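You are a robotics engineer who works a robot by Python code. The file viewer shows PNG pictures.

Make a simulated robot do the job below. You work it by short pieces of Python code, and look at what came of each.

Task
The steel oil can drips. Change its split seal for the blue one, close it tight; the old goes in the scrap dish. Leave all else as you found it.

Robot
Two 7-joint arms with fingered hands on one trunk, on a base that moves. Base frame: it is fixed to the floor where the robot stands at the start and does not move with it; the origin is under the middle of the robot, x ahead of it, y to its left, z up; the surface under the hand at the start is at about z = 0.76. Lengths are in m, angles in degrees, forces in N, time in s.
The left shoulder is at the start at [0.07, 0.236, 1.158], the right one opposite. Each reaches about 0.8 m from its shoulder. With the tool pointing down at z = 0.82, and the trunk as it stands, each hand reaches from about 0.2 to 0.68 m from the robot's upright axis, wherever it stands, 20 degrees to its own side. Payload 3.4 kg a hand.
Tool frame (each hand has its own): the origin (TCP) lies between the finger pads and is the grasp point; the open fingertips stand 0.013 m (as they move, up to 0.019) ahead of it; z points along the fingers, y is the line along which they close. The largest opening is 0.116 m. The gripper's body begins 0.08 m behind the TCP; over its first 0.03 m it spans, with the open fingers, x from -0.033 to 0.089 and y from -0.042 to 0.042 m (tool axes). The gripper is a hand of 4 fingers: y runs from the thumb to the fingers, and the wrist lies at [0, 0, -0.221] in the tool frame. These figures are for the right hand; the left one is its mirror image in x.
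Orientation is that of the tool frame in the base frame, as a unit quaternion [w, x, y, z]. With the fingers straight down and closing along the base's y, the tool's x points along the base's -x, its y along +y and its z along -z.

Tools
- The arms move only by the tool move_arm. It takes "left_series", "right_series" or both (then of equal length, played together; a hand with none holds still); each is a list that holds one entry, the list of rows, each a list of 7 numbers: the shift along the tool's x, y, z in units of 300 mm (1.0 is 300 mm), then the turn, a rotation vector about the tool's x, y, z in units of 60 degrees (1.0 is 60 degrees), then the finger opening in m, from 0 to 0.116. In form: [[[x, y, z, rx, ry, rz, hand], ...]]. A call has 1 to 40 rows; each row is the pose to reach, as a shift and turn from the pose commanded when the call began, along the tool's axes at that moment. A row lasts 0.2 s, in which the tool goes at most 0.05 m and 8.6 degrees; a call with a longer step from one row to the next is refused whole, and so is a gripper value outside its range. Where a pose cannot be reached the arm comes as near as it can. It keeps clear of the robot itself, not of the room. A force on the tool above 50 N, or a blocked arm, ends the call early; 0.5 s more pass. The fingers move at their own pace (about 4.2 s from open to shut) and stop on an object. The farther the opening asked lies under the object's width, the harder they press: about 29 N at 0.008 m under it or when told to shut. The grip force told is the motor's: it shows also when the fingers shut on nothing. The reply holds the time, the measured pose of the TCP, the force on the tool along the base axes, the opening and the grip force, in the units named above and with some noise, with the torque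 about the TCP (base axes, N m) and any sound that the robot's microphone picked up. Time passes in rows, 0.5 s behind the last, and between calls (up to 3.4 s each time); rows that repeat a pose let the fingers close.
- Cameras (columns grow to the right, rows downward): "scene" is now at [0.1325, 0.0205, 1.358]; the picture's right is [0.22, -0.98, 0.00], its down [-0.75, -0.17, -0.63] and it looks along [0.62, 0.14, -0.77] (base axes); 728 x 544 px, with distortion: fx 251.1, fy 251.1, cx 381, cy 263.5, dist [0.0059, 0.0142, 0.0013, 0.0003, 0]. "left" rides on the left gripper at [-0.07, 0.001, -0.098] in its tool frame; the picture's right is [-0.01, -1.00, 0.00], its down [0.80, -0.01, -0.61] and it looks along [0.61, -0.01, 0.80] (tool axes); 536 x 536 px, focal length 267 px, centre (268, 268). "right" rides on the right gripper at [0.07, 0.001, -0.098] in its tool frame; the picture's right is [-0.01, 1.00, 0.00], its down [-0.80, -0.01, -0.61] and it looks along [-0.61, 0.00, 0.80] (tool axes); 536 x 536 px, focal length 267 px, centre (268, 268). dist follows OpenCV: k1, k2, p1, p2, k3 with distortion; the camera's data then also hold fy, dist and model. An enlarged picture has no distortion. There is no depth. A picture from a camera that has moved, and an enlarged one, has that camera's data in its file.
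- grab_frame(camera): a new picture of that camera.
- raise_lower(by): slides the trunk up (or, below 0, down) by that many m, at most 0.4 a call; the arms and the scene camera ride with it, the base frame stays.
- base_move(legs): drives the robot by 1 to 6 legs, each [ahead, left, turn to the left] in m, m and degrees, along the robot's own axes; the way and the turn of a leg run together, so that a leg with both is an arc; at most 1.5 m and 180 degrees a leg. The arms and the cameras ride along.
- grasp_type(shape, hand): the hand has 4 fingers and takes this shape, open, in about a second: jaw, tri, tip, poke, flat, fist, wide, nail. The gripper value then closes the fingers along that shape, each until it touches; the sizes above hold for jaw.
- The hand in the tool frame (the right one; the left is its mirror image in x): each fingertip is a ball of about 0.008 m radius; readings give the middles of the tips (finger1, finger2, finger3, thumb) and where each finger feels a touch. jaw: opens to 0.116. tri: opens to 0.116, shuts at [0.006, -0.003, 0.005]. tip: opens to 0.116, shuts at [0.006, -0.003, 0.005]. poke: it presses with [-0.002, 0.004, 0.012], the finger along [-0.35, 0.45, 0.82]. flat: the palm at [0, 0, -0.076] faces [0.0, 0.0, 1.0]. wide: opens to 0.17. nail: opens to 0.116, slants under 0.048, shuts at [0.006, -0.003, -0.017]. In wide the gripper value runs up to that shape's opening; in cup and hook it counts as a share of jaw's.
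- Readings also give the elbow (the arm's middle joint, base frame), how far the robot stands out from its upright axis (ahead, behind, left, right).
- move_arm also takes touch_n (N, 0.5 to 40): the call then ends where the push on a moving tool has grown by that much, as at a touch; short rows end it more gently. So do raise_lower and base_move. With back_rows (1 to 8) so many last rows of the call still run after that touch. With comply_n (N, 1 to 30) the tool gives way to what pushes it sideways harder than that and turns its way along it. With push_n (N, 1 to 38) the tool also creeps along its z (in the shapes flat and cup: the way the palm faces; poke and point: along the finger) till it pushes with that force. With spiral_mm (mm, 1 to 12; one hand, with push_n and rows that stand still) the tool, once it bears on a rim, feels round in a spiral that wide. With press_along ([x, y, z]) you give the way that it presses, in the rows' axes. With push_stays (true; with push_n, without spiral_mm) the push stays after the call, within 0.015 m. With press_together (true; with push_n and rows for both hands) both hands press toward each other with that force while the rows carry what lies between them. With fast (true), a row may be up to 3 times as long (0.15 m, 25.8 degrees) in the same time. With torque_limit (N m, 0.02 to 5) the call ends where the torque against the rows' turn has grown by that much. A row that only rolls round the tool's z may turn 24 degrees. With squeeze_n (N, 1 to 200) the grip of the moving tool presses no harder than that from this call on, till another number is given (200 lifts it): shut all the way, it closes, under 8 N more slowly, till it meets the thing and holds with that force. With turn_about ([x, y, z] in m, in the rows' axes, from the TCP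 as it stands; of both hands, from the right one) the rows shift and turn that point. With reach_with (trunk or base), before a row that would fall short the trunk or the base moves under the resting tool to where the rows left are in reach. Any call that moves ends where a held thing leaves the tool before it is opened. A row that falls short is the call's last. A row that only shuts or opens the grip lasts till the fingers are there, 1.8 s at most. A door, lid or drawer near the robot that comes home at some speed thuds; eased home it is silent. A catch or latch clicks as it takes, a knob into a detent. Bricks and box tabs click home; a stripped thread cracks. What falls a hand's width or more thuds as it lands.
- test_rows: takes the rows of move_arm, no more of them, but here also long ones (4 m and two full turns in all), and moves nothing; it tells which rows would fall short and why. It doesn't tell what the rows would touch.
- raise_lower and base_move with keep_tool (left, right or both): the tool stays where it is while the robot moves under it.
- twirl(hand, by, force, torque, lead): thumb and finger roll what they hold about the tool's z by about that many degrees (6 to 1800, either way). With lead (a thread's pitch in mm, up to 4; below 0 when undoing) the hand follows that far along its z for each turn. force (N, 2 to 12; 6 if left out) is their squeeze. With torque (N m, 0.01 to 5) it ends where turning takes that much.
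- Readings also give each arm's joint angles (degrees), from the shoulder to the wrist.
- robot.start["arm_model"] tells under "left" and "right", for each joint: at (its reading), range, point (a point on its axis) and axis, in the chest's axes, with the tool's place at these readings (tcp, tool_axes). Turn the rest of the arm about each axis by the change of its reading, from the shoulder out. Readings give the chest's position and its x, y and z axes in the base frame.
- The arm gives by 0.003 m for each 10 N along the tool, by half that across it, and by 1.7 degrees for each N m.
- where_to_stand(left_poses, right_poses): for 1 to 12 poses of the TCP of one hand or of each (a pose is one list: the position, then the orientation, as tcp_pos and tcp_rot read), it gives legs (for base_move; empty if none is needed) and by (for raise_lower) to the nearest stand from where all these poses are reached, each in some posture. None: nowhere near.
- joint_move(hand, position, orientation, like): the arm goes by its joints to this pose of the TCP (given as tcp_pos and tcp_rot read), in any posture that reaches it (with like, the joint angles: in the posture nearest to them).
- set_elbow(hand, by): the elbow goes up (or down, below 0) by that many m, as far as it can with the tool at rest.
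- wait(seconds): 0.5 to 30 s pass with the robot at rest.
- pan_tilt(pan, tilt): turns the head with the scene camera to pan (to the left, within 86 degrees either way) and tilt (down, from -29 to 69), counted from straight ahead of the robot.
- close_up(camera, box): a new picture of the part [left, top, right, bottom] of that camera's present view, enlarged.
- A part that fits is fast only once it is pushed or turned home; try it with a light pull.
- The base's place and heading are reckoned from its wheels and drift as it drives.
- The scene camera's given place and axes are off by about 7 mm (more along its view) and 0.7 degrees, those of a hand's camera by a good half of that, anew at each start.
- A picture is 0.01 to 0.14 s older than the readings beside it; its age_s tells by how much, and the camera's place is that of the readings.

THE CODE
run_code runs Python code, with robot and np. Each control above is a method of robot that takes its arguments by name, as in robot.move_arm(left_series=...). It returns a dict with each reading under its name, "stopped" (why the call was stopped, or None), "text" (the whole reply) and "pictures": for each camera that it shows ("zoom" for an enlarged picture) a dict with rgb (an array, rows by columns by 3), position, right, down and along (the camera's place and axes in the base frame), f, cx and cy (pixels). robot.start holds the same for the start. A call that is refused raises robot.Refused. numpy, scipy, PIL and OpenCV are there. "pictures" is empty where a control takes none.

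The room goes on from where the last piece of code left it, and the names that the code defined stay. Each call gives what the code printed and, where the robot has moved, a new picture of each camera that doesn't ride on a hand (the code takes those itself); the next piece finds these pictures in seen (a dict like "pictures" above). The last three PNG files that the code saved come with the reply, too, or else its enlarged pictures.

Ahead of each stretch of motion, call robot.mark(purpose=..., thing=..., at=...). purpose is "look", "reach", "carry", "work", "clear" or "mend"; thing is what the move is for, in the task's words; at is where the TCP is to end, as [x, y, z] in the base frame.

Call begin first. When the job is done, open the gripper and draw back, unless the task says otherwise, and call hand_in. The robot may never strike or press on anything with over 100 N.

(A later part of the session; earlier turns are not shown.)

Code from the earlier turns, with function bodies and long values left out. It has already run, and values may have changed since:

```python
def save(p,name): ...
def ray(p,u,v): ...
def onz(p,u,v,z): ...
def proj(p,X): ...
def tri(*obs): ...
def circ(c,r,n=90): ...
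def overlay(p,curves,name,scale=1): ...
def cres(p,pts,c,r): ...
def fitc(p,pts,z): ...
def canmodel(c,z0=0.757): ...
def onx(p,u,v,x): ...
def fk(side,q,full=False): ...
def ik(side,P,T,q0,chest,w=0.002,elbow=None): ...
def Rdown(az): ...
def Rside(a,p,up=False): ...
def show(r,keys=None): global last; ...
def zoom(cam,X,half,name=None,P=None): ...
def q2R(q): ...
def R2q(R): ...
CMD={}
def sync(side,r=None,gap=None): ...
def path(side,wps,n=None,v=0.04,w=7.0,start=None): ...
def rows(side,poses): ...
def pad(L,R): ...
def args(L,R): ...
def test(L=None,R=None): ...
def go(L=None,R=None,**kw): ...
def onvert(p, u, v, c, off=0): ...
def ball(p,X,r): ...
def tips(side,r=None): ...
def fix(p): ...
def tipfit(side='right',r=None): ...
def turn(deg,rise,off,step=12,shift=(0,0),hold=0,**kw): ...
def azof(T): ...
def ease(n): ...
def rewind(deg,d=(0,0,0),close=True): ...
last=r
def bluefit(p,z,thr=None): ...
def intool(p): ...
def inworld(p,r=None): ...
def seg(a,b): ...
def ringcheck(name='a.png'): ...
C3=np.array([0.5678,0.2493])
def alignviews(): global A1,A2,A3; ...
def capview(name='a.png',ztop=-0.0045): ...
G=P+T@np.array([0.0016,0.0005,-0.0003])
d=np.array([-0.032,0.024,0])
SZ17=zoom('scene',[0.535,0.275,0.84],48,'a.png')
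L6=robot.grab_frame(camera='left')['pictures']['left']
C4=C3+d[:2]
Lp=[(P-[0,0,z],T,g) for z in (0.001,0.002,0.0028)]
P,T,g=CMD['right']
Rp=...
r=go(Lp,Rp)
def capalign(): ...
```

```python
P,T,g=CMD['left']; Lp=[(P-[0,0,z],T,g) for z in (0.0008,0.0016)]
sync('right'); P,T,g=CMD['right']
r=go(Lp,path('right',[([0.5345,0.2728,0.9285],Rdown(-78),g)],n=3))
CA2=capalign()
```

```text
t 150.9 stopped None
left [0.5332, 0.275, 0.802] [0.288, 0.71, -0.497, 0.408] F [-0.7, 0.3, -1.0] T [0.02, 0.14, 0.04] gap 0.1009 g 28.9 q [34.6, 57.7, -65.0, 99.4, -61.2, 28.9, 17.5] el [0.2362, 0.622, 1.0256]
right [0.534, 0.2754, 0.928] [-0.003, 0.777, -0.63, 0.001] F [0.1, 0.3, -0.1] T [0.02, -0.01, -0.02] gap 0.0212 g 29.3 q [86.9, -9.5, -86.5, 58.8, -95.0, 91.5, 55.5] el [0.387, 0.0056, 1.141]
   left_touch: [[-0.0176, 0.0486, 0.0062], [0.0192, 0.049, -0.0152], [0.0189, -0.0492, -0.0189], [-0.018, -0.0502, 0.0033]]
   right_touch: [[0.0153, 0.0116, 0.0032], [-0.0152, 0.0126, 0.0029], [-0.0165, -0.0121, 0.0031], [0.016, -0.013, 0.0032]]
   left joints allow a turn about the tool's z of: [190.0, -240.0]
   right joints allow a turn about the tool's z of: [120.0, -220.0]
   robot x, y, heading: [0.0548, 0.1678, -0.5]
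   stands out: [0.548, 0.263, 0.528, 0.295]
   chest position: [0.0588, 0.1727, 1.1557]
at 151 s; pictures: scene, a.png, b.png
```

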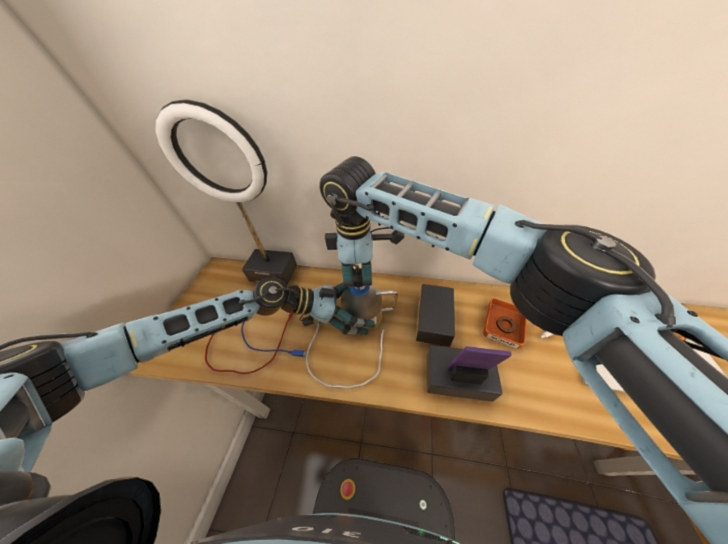

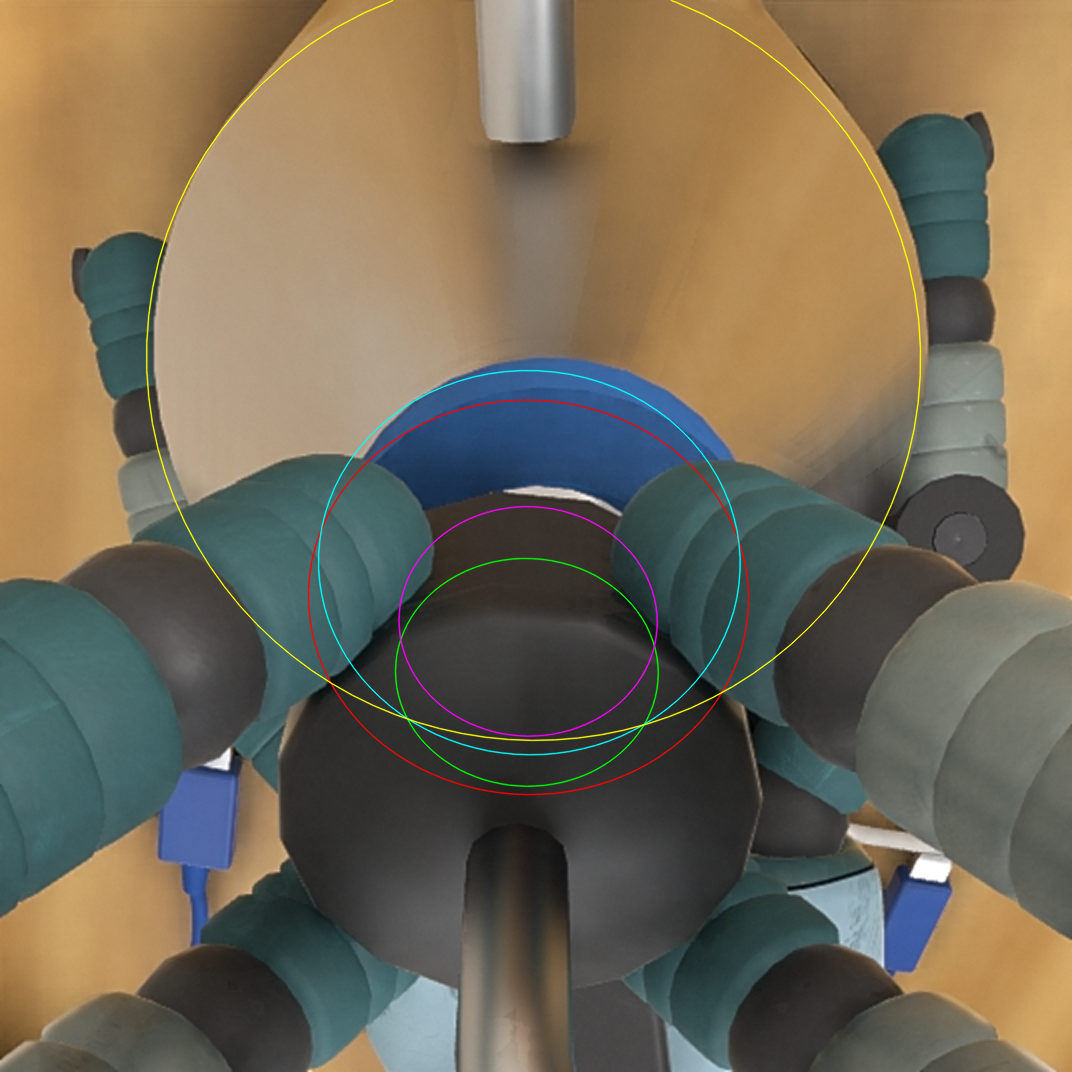

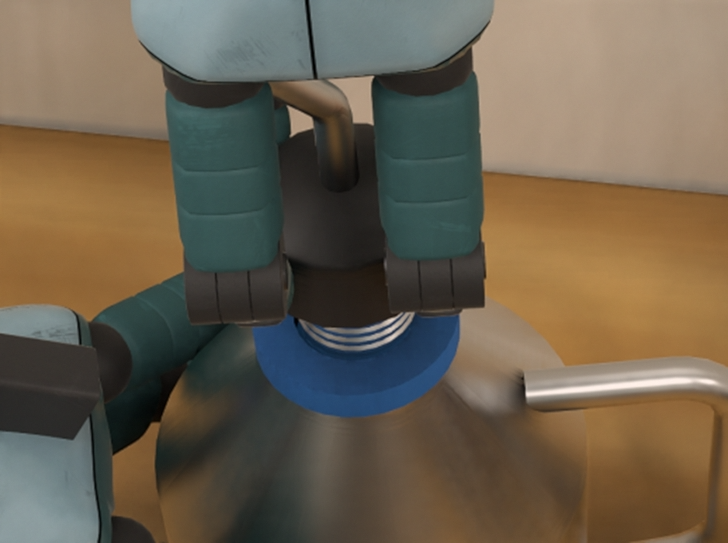

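```python
sync('right'); P,T,g=CMD['right']; d=T@np.array([0.0011,0.0012,0])
r=go(None,[(P+d-[0,0,z],Rdown(-78),g) for z in (0.001,0.003,0.005,0.007,0.009,0.011,0.013,0.015,0.017)],touch_n=4); print(tipfit())
CA3=capalign()
```

```text
t 153.1 stopped stopped in row 9 (right hand): the force on the tool changed by as much as was asked; the commanded pose now lies on the row's line, as far along as the tool got
left [0.5331, 0.275, 0.8021] [0.289, 0.71, -0.497, 0.407] F [1.1, -1.4, -3.2] T [0.01, 0.0, -0.01] gap 0.1009 g 28.7 q [34.7, 57.8, -65.0, 99.4, -61.3, 29.0, 17.8] el [0.2362, 0.622, 1.0256]
right [0.5343, 0.2733, 0.9176] [0.001, 0.777, -0.63, -0.003] F [-1.3, 0.9, -0.2] T [0.09, 0.01, -0.05] gap 0.0213 g 28.8 q [85.9, -9.5, -87.1, 58.5, -95.2, 90.8, 55.3] el [0.3894, 0.0038, 1.1388]
   left_touch: [[-0.0176, 0.0478, 0.0063], [0.0189, 0.049, -0.0157], [0.0199, -0.0497, -0.0186], [-0.0194, -0.0501, 0.0041]]
   right_touch: [[0.0145, 0.012, 0.0026], [-0.0149, 0.0116, 0.0026], [-0.0165, -0.0117, 0.0029], [0.0159, -0.0116, 0.0031]]
   right joints allow a turn about the tool's z of: [120.0, -220.0]
   robot x, y, heading: [0.0548, 0.1678, -0.5]
   stands out: [0.548, 0.263, 0.528, 0.295]
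   chest position: [0.0588, 0.1723, 1.1555]
   stopped in row 9 (right hand): the force on the tool changed by as much as was asked; the commanded pose now lies on the row's line, as far along as the tool got
[-0.0001 -0.0003  0.0247]
at 153 s; pictures: scene, a.png, b.png
```

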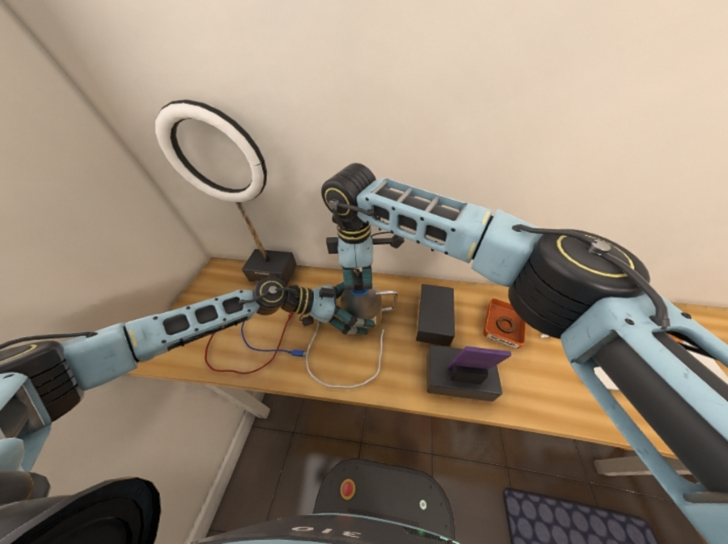

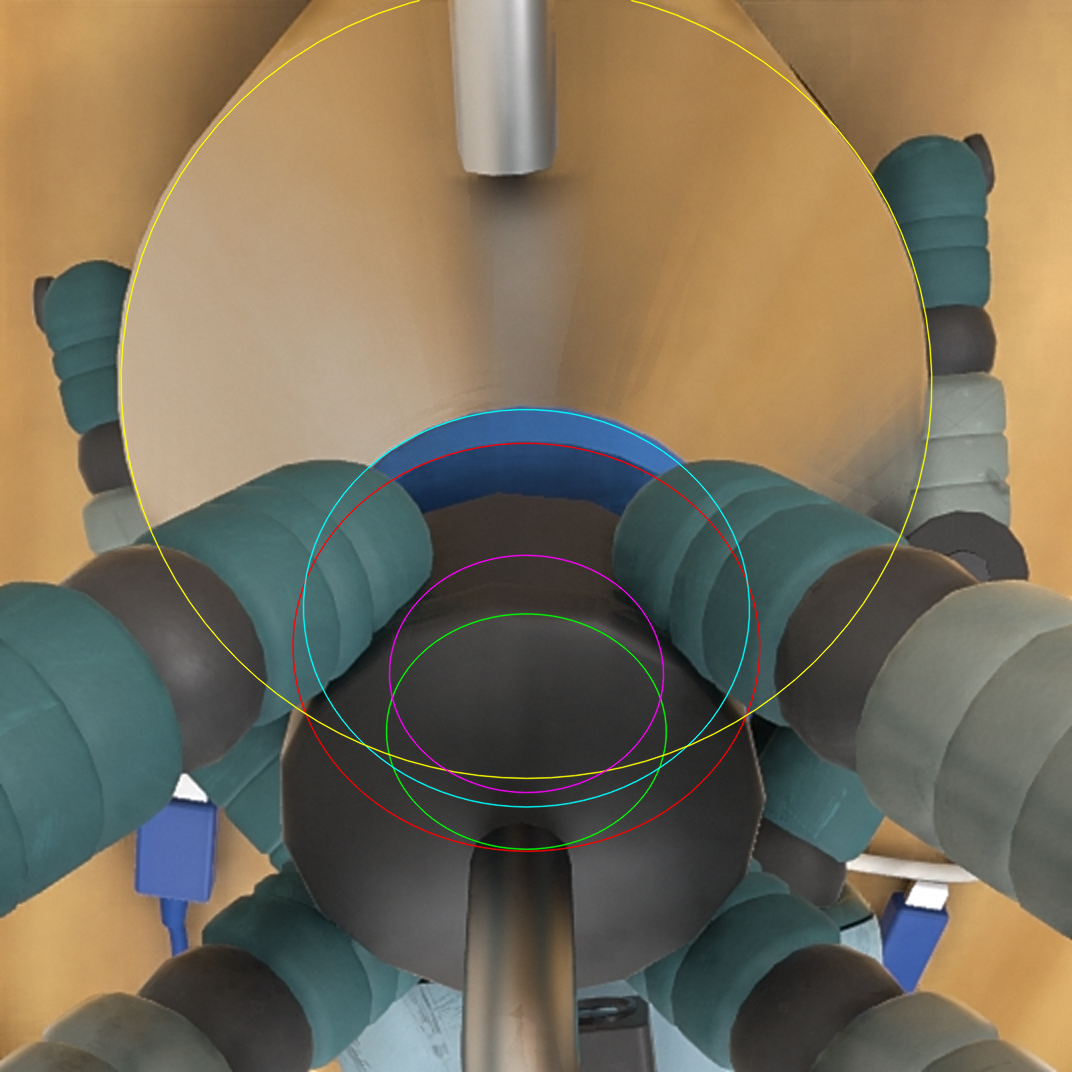

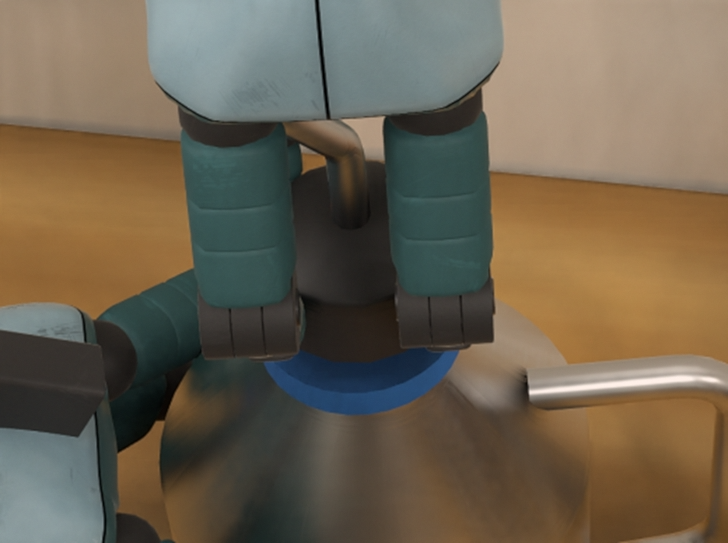

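```python
robot.mark(purpose='work',thing='cap of the oil can',at=[0.534,0.273,0.912])
r=turn(108,-0.0009,(0,0),step=12,push_n=4,torque_limit=0.6,hold=2)
CA4=capalign()
```

```text
t 155.9 stopped None
left [0.5332, 0.2752, 0.8021] [0.288, 0.71, -0.497, 0.407] F [-0.8, -0.5, -4.5] T [0.08, 0.0, -0.08] gap 0.1009 g 28.8 q [34.7, 57.7, -64.9, 99.4, -61.2, 29.1, 17.5] el [0.2362, 0.622, 1.0256]
right [0.534, 0.275, 0.9163] [0.002, 0.052, 0.999, -0.001] F [0.0, 0.2, 2.4] T [0.0, -0.06, -0.01] gap 0.0213 g 29.4 q [84.8, -9.7, -85.7, 58.6, -97.3, 91.6, 163.2] el [0.3855, 0.0049, 1.1335]
   left_mean force: [0.24, -0.67, -5.06]
   left_touch: [[-0.0182, 0.0489, 0.0056], [0.0183, 0.0486, -0.0155], [0.0187, -0.0496, -0.0194], [-0.0194, -0.05, 0.0046]]
   right_mean force: [-0.69, 0.16, 3.25]
   right_touch: [[0.0152, 0.0118, 0.0029], [-0.015, 0.0118, 0.0031], [-0.0156, -0.0121, 0.0032], [0.0158, -0.0114, 0.0035]]
   right joints allow a turn about the tool's z of: [10.0, -330.0]
   robot x, y, heading: [0.0549, 0.1678, -0.5]
   stands out: [0.548, 0.263, 0.528, 0.295]
   chest position: [0.059, 0.1725, 1.1557]
az 174.0 tipfit [0.0002 0.0001 0.0245] centre [0.5338 0.2751 0.9163]
at 156 s; pictures: scene, a.png, b.png
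```

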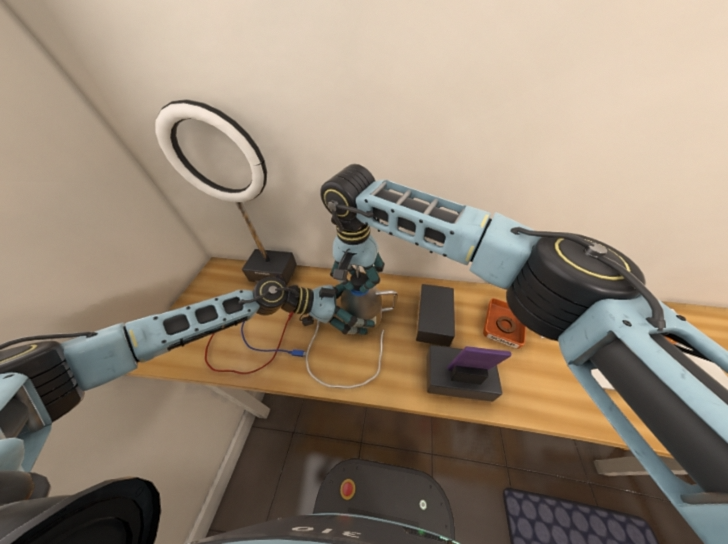

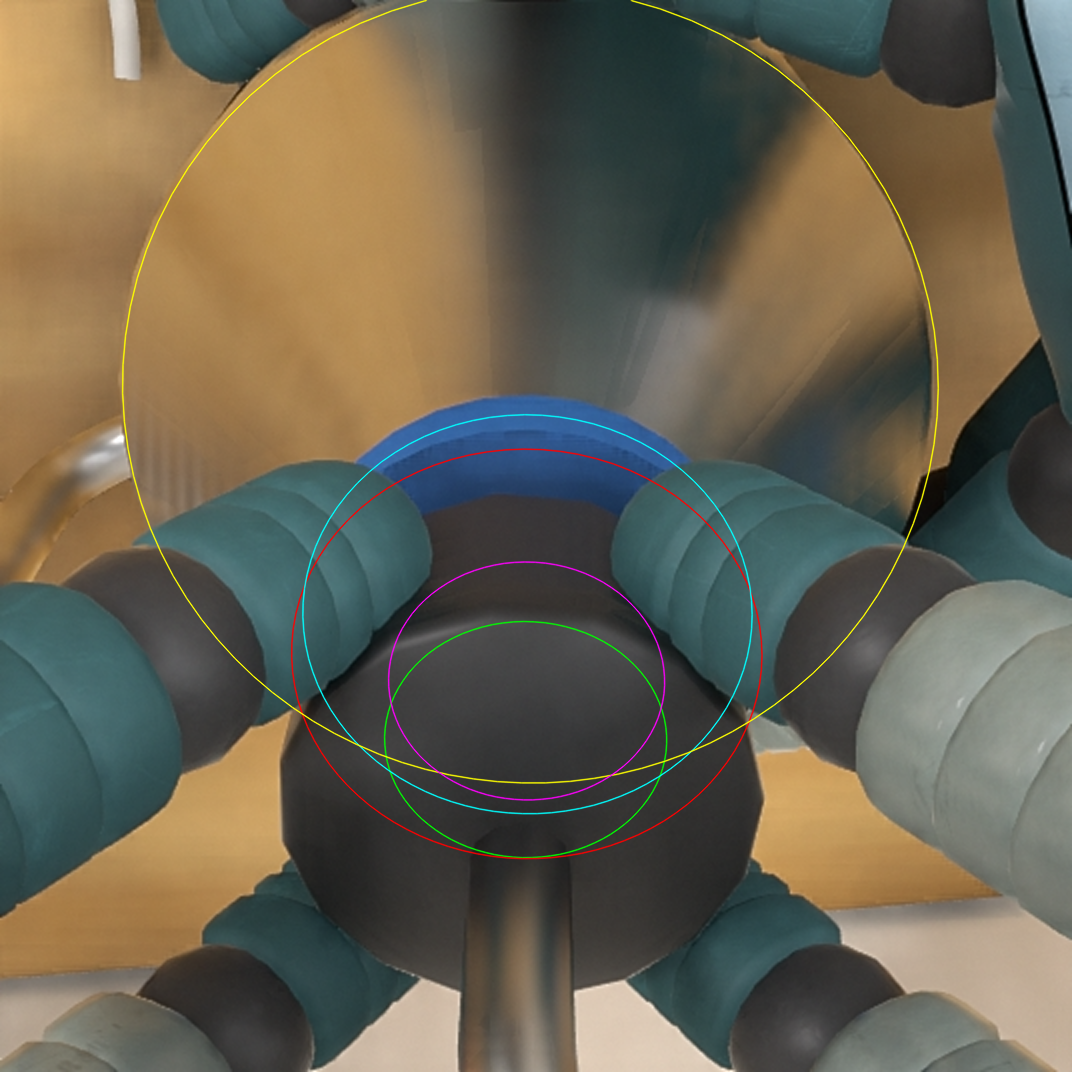

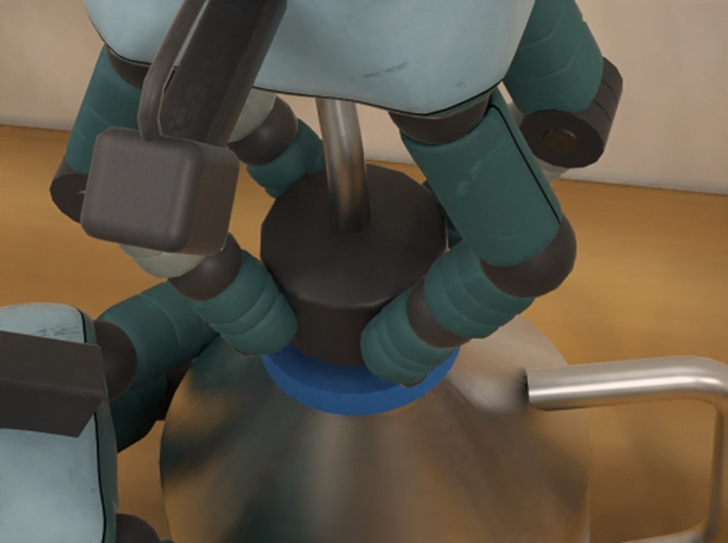

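```python
r=rewind(-324,(0,-0.0003,0.0013))
CZ4=capview('a.png',-0.003)
z=zoom('scene',[*C4,0.905],26,'b.png')
```

```text
t 162.3 stopped None
left [0.5335, 0.2754, 0.8024] [0.288, 0.71, -0.497, 0.407] F [-1.2, -0.7, -2.3] T [0.09, -0.08, -0.04] gap 0.1008 g 28.9 q [34.7, 57.9, -65.0, 99.6, -61.4, 28.9, 17.7] el [0.2362, 0.622, 1.0256]
right [0.5347, 0.275, 0.9171] [-0.002, 0.357, 0.934, -0.001] F [-0.1, 0.7, -1.6] T [0.05, -0.04, 0.05] gap 0.0213 g 20.2 q [88.3, -9.4, -90.8, 58.5, -91.0, 88.7, -160.7] el [0.3888, 0.0019, 1.1461]
   left_mean force: [-0.75, -0.48, -3.88]
   left_touch: [[-0.0182, 0.049, 0.0062], [0.0191, 0.0488, -0.0156], [0.019, -0.0501, -0.0183], [-0.0179, -0.0498, 0.0043]]
   right_mean force: [0.57, 0.85, -0.22]
   right_touch: [[0.0147, 0.0128, 0.0038], [-0.0153, 0.012, 0.0027], [-0.0146, -0.011, 0.0037], [0.0159, -0.0116, 0.0029]]
   right joints allow a turn about the tool's z of: [330.0, -10.0]
   robot x, y, heading: [0.0549, 0.1678, -0.5]
   stands out: [0.548, 0.263, 0.528, 0.295]
   chest position: [0.0597, 0.1727, 1.1557]
[[0.0191, 0.017, 0.0039], [-0.02, 0.0156, 0.003], [-0.0197, -0.0144, 0.0023], [0.0193, -0.015, 0.0029]] [0.0001 0.0008 0.0249]
at 162 s; pictures: scene, a.png, b.png
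```

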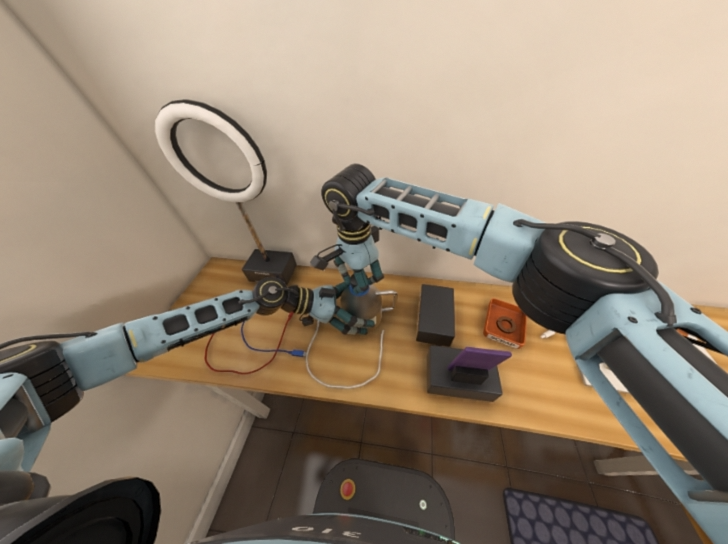

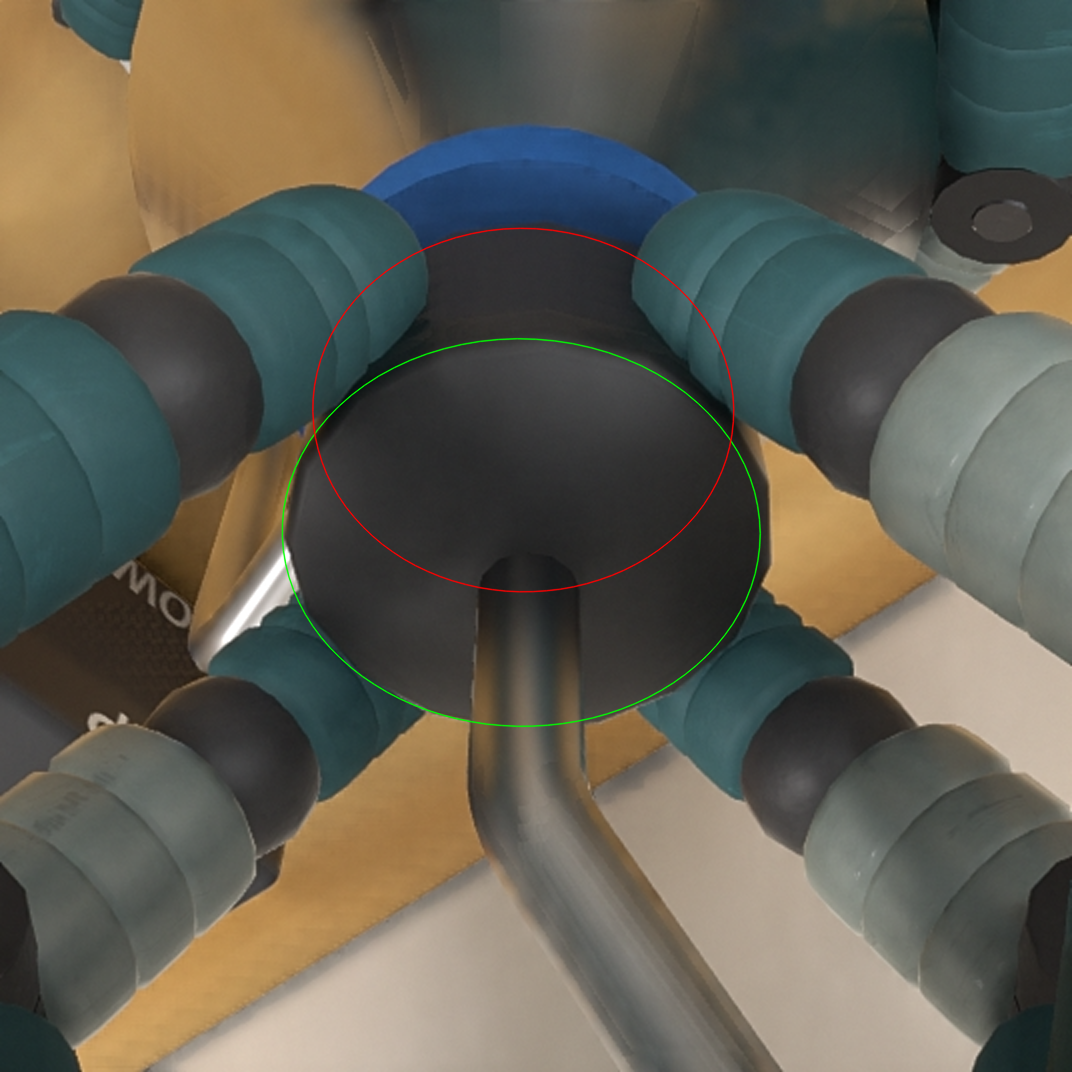

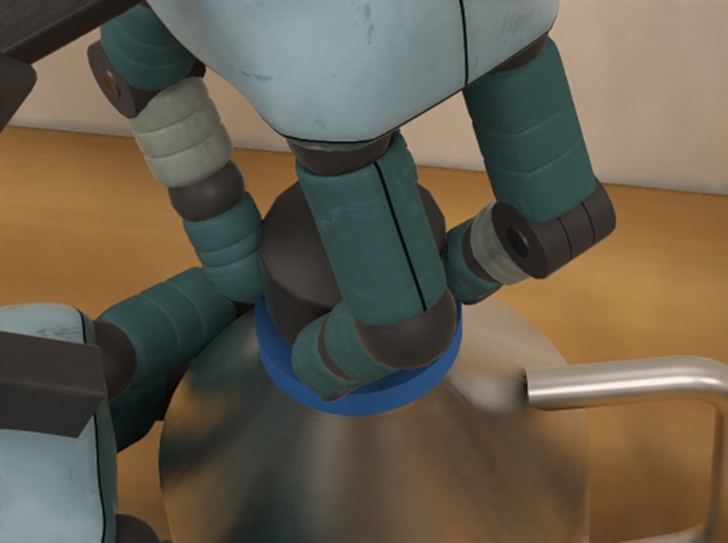

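```python
r=turn(324,-0.0027,(0.0002,0.0004),step=14,push_n=3,torque_limit=0.6,hold=2)
CZ5=capview('a.png',-0.003)
z=zoom('scene',[*C4,0.905],26,'b.png')
```

```text
t 168.1 stopped None
left [0.5332, 0.2753, 0.8021] [0.288, 0.709, -0.498, 0.408] F [-1.1, -1.4, -3.8] T [0.14, -0.07, -0.03] gap 0.1008 g 29.0 q [34.8, 57.8, -65.1, 99.6, -61.5, 28.9, 17.8] el [0.2362, 0.622, 1.0256]
right [0.5338, 0.2745, 0.9129] [-0.003, 0.054, 0.999, 0.003] F [1.5, 3.2, 2.9] T [-0.01, -0.07, 0.02] gap 0.0219 g 29.0 q [87.7, -9.1, -90.8, 58.7, -91.5, 88.1, 163.5] el [0.3869, 0.0043, 1.145]
   left_mean force: [-1.17, -1.46, -4.07]
   left_touch: [[-0.0179, 0.0493, 0.0061], [0.0182, 0.0484, -0.015], [0.0192, -0.0492, -0.0185], [-0.0197, -0.0503, 0.0045]]
   right_mean force: [2.28, 2.96, 2.57]
   right_touch: [[0.0153, 0.0126, 0.0028], [-0.0162, 0.0126, 0.0023], [-0.0156, -0.0119, 0.0036], [0.0168, -0.0113, 0.0033]]
   right joints allow a turn about the tool's z of: [10.0, -330.0]
   robot x, y, heading: [0.0548, 0.1678, -0.5]
   stands out: [0.548, 0.263, 0.528, 0.294]
   chest position: [0.059, 0.1729, 1.1557]
az 173.8 tipfit [0.0001 0.0003 0.0244] centre [0.5338 0.2748 0.9129]
at 168 s; pictures: scene, a.png, b.png
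```

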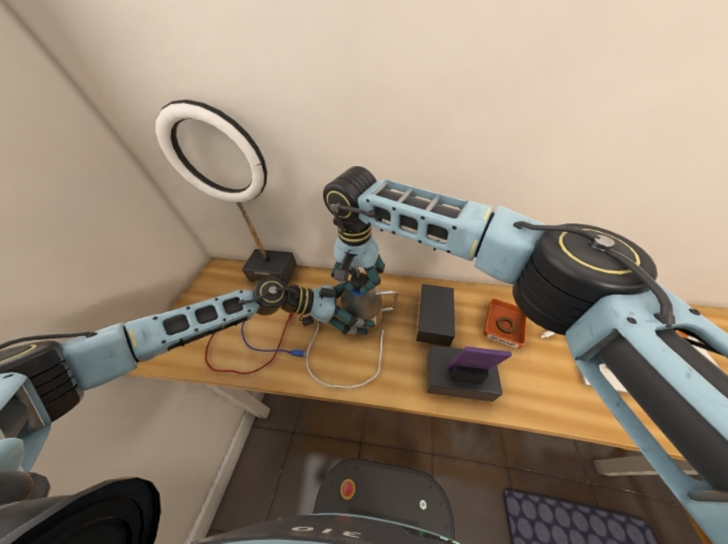

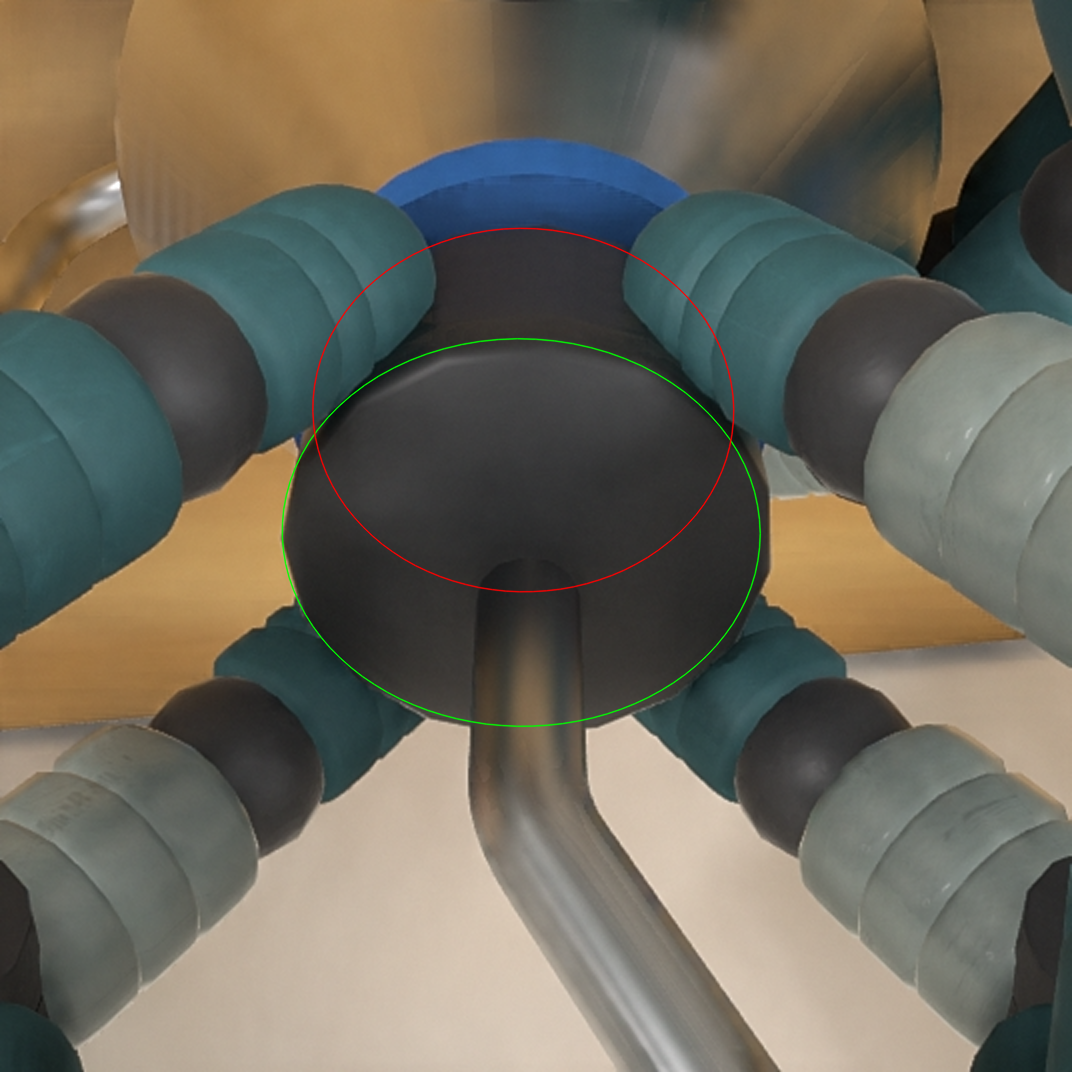

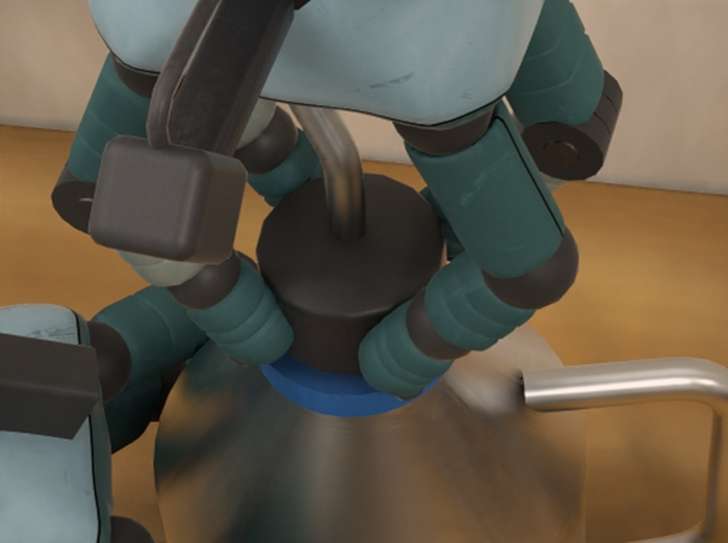

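```python
r=rewind(-324,(0.0004,0.0005,0.0012))
f=tipfit()
if abs(f[0])<0.0015 and abs(f[1])<0.0015:
    r=turn(324,-0.0027,(f[0],f[1]*0.6),step=12,push_n=3,torque_limit=0.25,hold=2)
CZ6=capview('a.png',-0.003)
z=zoom('scene',[*C4,0.905],26,'b.png')
```

```text
t 174.9 stopped None
left [0.5335, 0.2755, 0.8021] [0.288, 0.71, -0.496, 0.409] F [-0.3, 0.7, -4.2] T [0.05, -0.03, -0.05] gap 0.1008 g 29.0 q [34.7, 57.8, -65.0, 99.5, -61.3, 29.0, 17.6] el [0.2362, 0.622, 1.0256]
right [0.5345, 0.2754, 0.9122] [0.001, 0.356, 0.935, 0.0] F [0.2, 0.4, -0.7] T [-0.03, -0.05, 0.04] gap 0.0219 g 20.3 q [88.8, -9.5, -92.7, 58.7, -90.1, 87.2, -160.6] el [0.386, 0.0047, 1.1511]
   left_mean force: [-0.62, -0.28, -3.98]
   left_touch: [[-0.0176, 0.0487, 0.0064], [0.0188, 0.0493, -0.0149], [0.0195, -0.0499, -0.0194], [-0.0187, -0.0497, 0.0042]]
   right_mean force: [0.19, 0.62, -0.2]
   right_touch: [[0.0146, 0.0138, 0.0034], [-0.0164, 0.0115, 0.0033], [-0.0151, -0.0121, 0.0023], [0.0165, -0.0121, 0.0034]]
   right joints allow a turn about the tool's z of: [330.0, -10.0]
   robot x, y, heading: [0.0549, 0.1678, -0.5]
   stands out: [0.548, 0.263, 0.528, 0.295]
   chest position: [0.0596, 0.1728, 1.1556]
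[[0.0195, 0.0161, 0.0042], [-0.019, 0.0155, 0.0027], [-0.0186, -0.0161, 0.0028], [0.0206, -0.0164, 0.0031]] [ 0.0008 -0.0004  0.0252]
t 179.9 stopped stopped in row 19 (right hand): the torque grew by the amount asked; the commanded pose is now the measured one
left [0.5331, 0.2749, 0.803] [0.29, 0.708, -0.498, 0.408] F [-0.4, -1.7, -4.6] T [-0.07, -0.01, 0.19] gap 0.1007 g 28.7 q [34.4, 57.7, -64.5, 99.2, -60.6, 29.5, 16.8] el [0.2356, 0.623, 1.0233]
right [0.534, 0.2754, 0.9104] [-0.002, 0.854, -0.521, 0.003] F [0.8, 0.2, -0.3] T [0.18, -0.03, -0.19] gap 0.0223 g 29.1 q [89.1, -9.5, -93.4, 59.0, -89.6, 86.3, 40.7] el [0.3868, 0.005, 1.1483]
   left_touch: [[-0.0177, 0.0498, 0.0064], [0.0186, 0.0492, -0.0151], [0.0194, -0.0497, -0.0198], [-0.0187, -0.0497, 0.0044]]
   right_touch: [[0.0153, 0.0118, 0.0039], [-0.016, 0.0122, 0.0025], [-0.0153, -0.0137, 0.0052], [0.016, -0.0121, 0.0027]]
   right joints allow a turn about the tool's z of: [130.0, -210.0]
   robot x, y, heading: [0.0548, 0.1678, -0.5]
   stands out: [0.548, 0.263, 0.528, 0.295]
   chest position: [0.0594, 0.1726, 1.1556]
   stopped in row 19 (right hand): the torque grew by the amount asked; the commanded pose is now the measured one
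az -62.8 tipfit [-0.0002 -0.0003  0.0246] centre [0.5341 0.2757 0.9104]
at 180 s; pictures: scene, a.png, b.png
```

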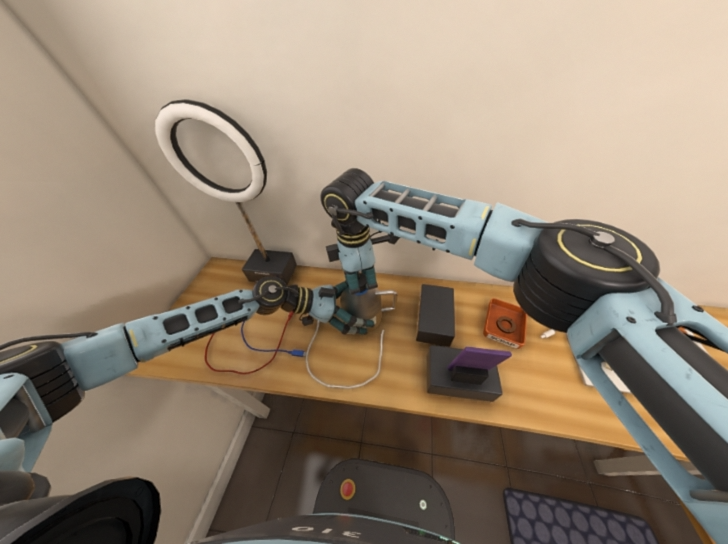

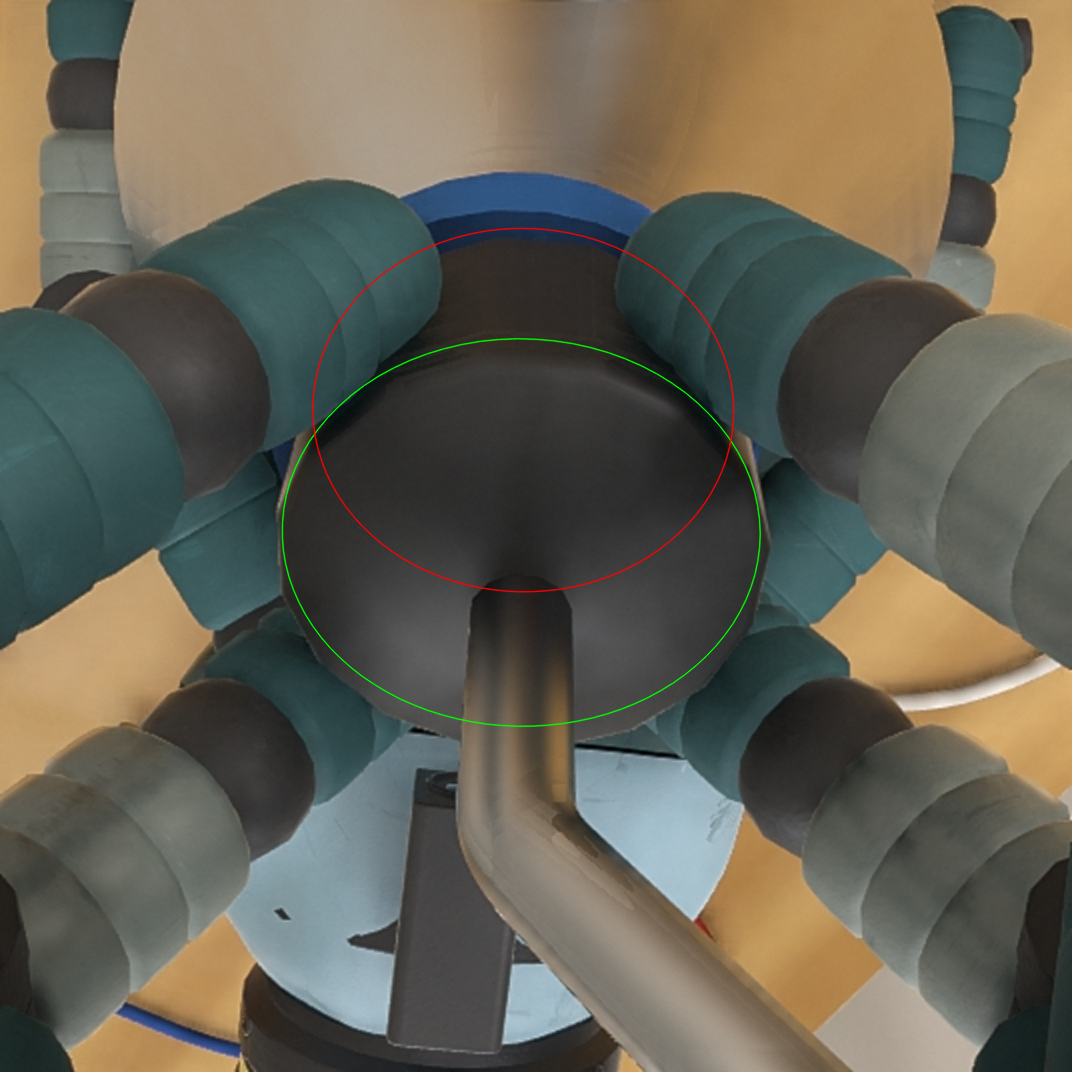

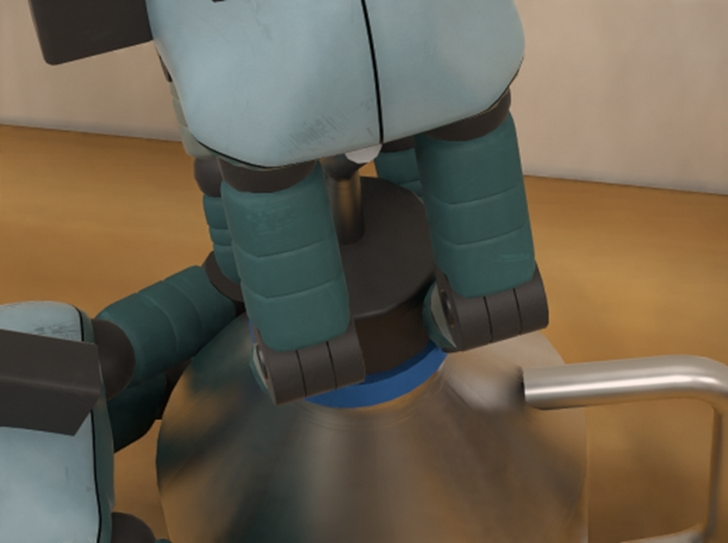

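```python
def spoutview(name='a.png'):
    p=robot.close_up(camera='right',box=[148,160,388,400])['pictures']['zoom']; save(p,name); return p
SP0=spoutview('c.png')
r=turn(48,-0.0003,(0,0),step=4,torque_limit=0.35,hold=2)
SP1=spoutview()
H1=zoom('scene',[0.535,0.255,0.87],36,'b.png')
```

```text
t 182.9 stopped stopped in row 9 (right hand): the torque grew by the amount asked; the commanded pose is now the measured one
left [0.5326, 0.275, 0.8028] [0.293, 0.704, -0.504, 0.407] F [-2.9, -0.1, -5.7] T [0.02, -0.1, 0.11] gap 0.1007 g 29.1 q [34.4, 57.5, -64.3, 98.8, -60.2, 30.5, 15.8] el [0.2351, 0.6227, 1.0251]
right [0.5327, 0.2743, 0.9097] [0.006, -0.7, 0.714, -0.004] F [2.4, 0.6, 0.4] T [0.03, -0.07, -0.12] gap 0.023 g 28.9 q [89.2, -9.1, -93.7, 60.0, -89.7, 86.0, 69.6] el [0.3896, -0.0017, 1.1512]
   left_touch: [[-0.0176, 0.049, 0.006], [0.0189, 0.0495, -0.0153], [0.0182, -0.0508, -0.0204], [-0.0188, -0.0496, 0.0036]]
   right_touch: [[0.0145, 0.0134, 0.0036], [-0.0157, 0.0115, 0.0039], [-0.0155, -0.0125, 0.0048], [0.0152, -0.013, 0.0047]]
   right joints allow a turn about the tool's z of: [100.0, -240.0]
   robot x, y, heading: [0.0549, 0.1678, -0.5]
   stands out: [0.547, 0.263, 0.527, 0.295]
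   chest position: [0.0596, 0.1726, 1.1556]
   stopped in row 9 (right hand): the torque grew by the amount asked; the commanded pose is now the measured one
az -91.1 tipfit [-0.     -0.0004  0.0247] centre [0.5331 0.2743 0.9097]
at 183 s; pictures: scene, c.png, a.png, b.png
```

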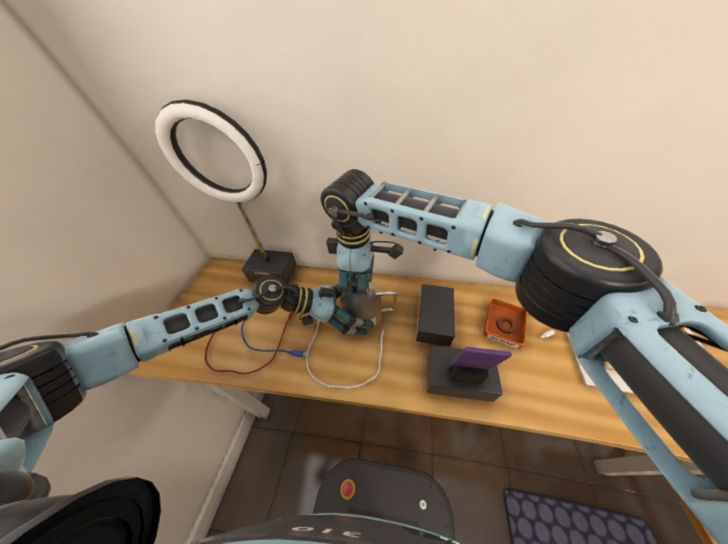

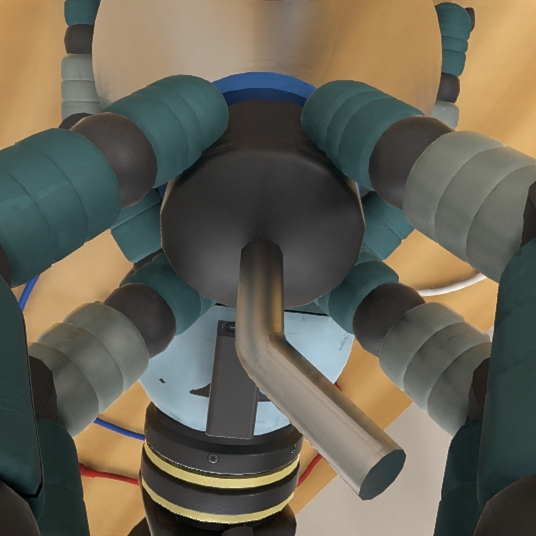

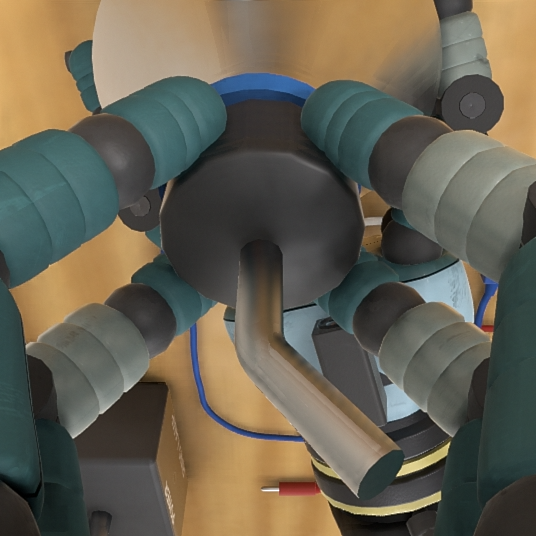

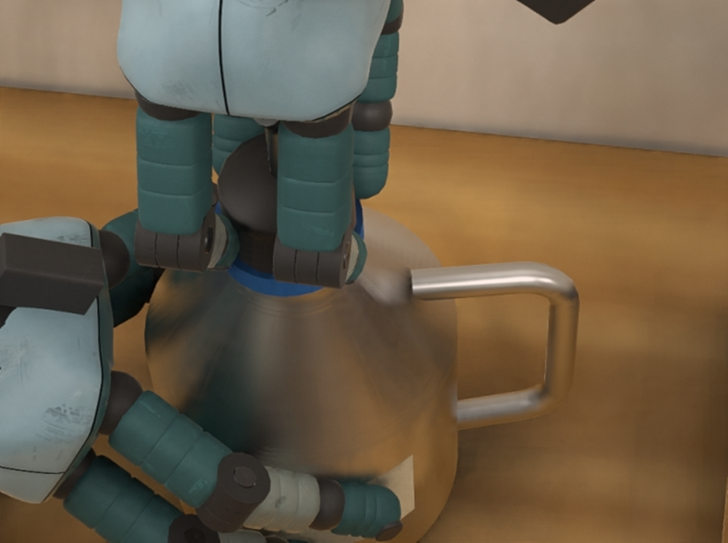

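```python
r=turn(45,0.0,(0,0),step=3,torque_limit=0.72,hold=2)
SP2=spoutview()
H2=zoom('scene',[0.535,0.255,0.87],36,'b.png')
print(r['right_fingertips'])
```

```text
t 188.4 stopped None
left [0.5328, 0.2755, 0.8033] [0.292, 0.704, -0.506, 0.405] F [-1.0, -0.6, -7.1] T [0.02, -0.01, -0.59] gap 0.1007 g 29.2 q [34.6, 57.5, -64.3, 98.7, -60.3, 30.9, 15.8] el [0.2351, 0.6227, 1.0251]
right [0.5324, 0.2746, 0.9088] [0.006, -0.381, 0.925, -0.004] F [0.5, 0.8, 2.0] T [-0.21, -0.07, 0.59] gap 0.0223 g 29.1 q [89.3, -9.1, -93.8, 60.0, -89.5, 86.1, 113.7] el [0.3896, -0.0017, 1.1512]
   left_mean force: [-0.18, 0.54, -7.34]
   left_touch: [[-0.0179, 0.0488, 0.006], [0.0187, 0.0488, -0.0148], [0.0192, -0.0497, -0.0197], [-0.0191, -0.0503, 0.0041]]
   right_mean force: [0.12, 0.0, 2.78]
   right_touch: [[0.0141, 0.0138, 0.0068], [-0.0166, 0.0119, 0.0039], [-0.0148, -0.0126, 0.0052], [0.0158, -0.0132, 0.0055]]
   right joints allow a turn about the tool's z of: [60.0, -280.0]
   robot x, y, heading: [0.0549, 0.1678, -0.5]
   stands out: [0.546, 0.263, 0.527, 0.295]
   chest position: [0.0593, 0.1726, 1.1557]
az -135.2 tipfit [-0.0001 -0.0003  0.0246] centre [0.5327 0.2744 0.9088]
[[0.0189, 0.0152, 0.0027], [-0.019, 0.0155, 0.0027], [-0.0197, -0.0152, 0.0032], [0.0204, -0.014, 0.0012]]
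at 188 s; pictures: scene, a.png, b.png
```

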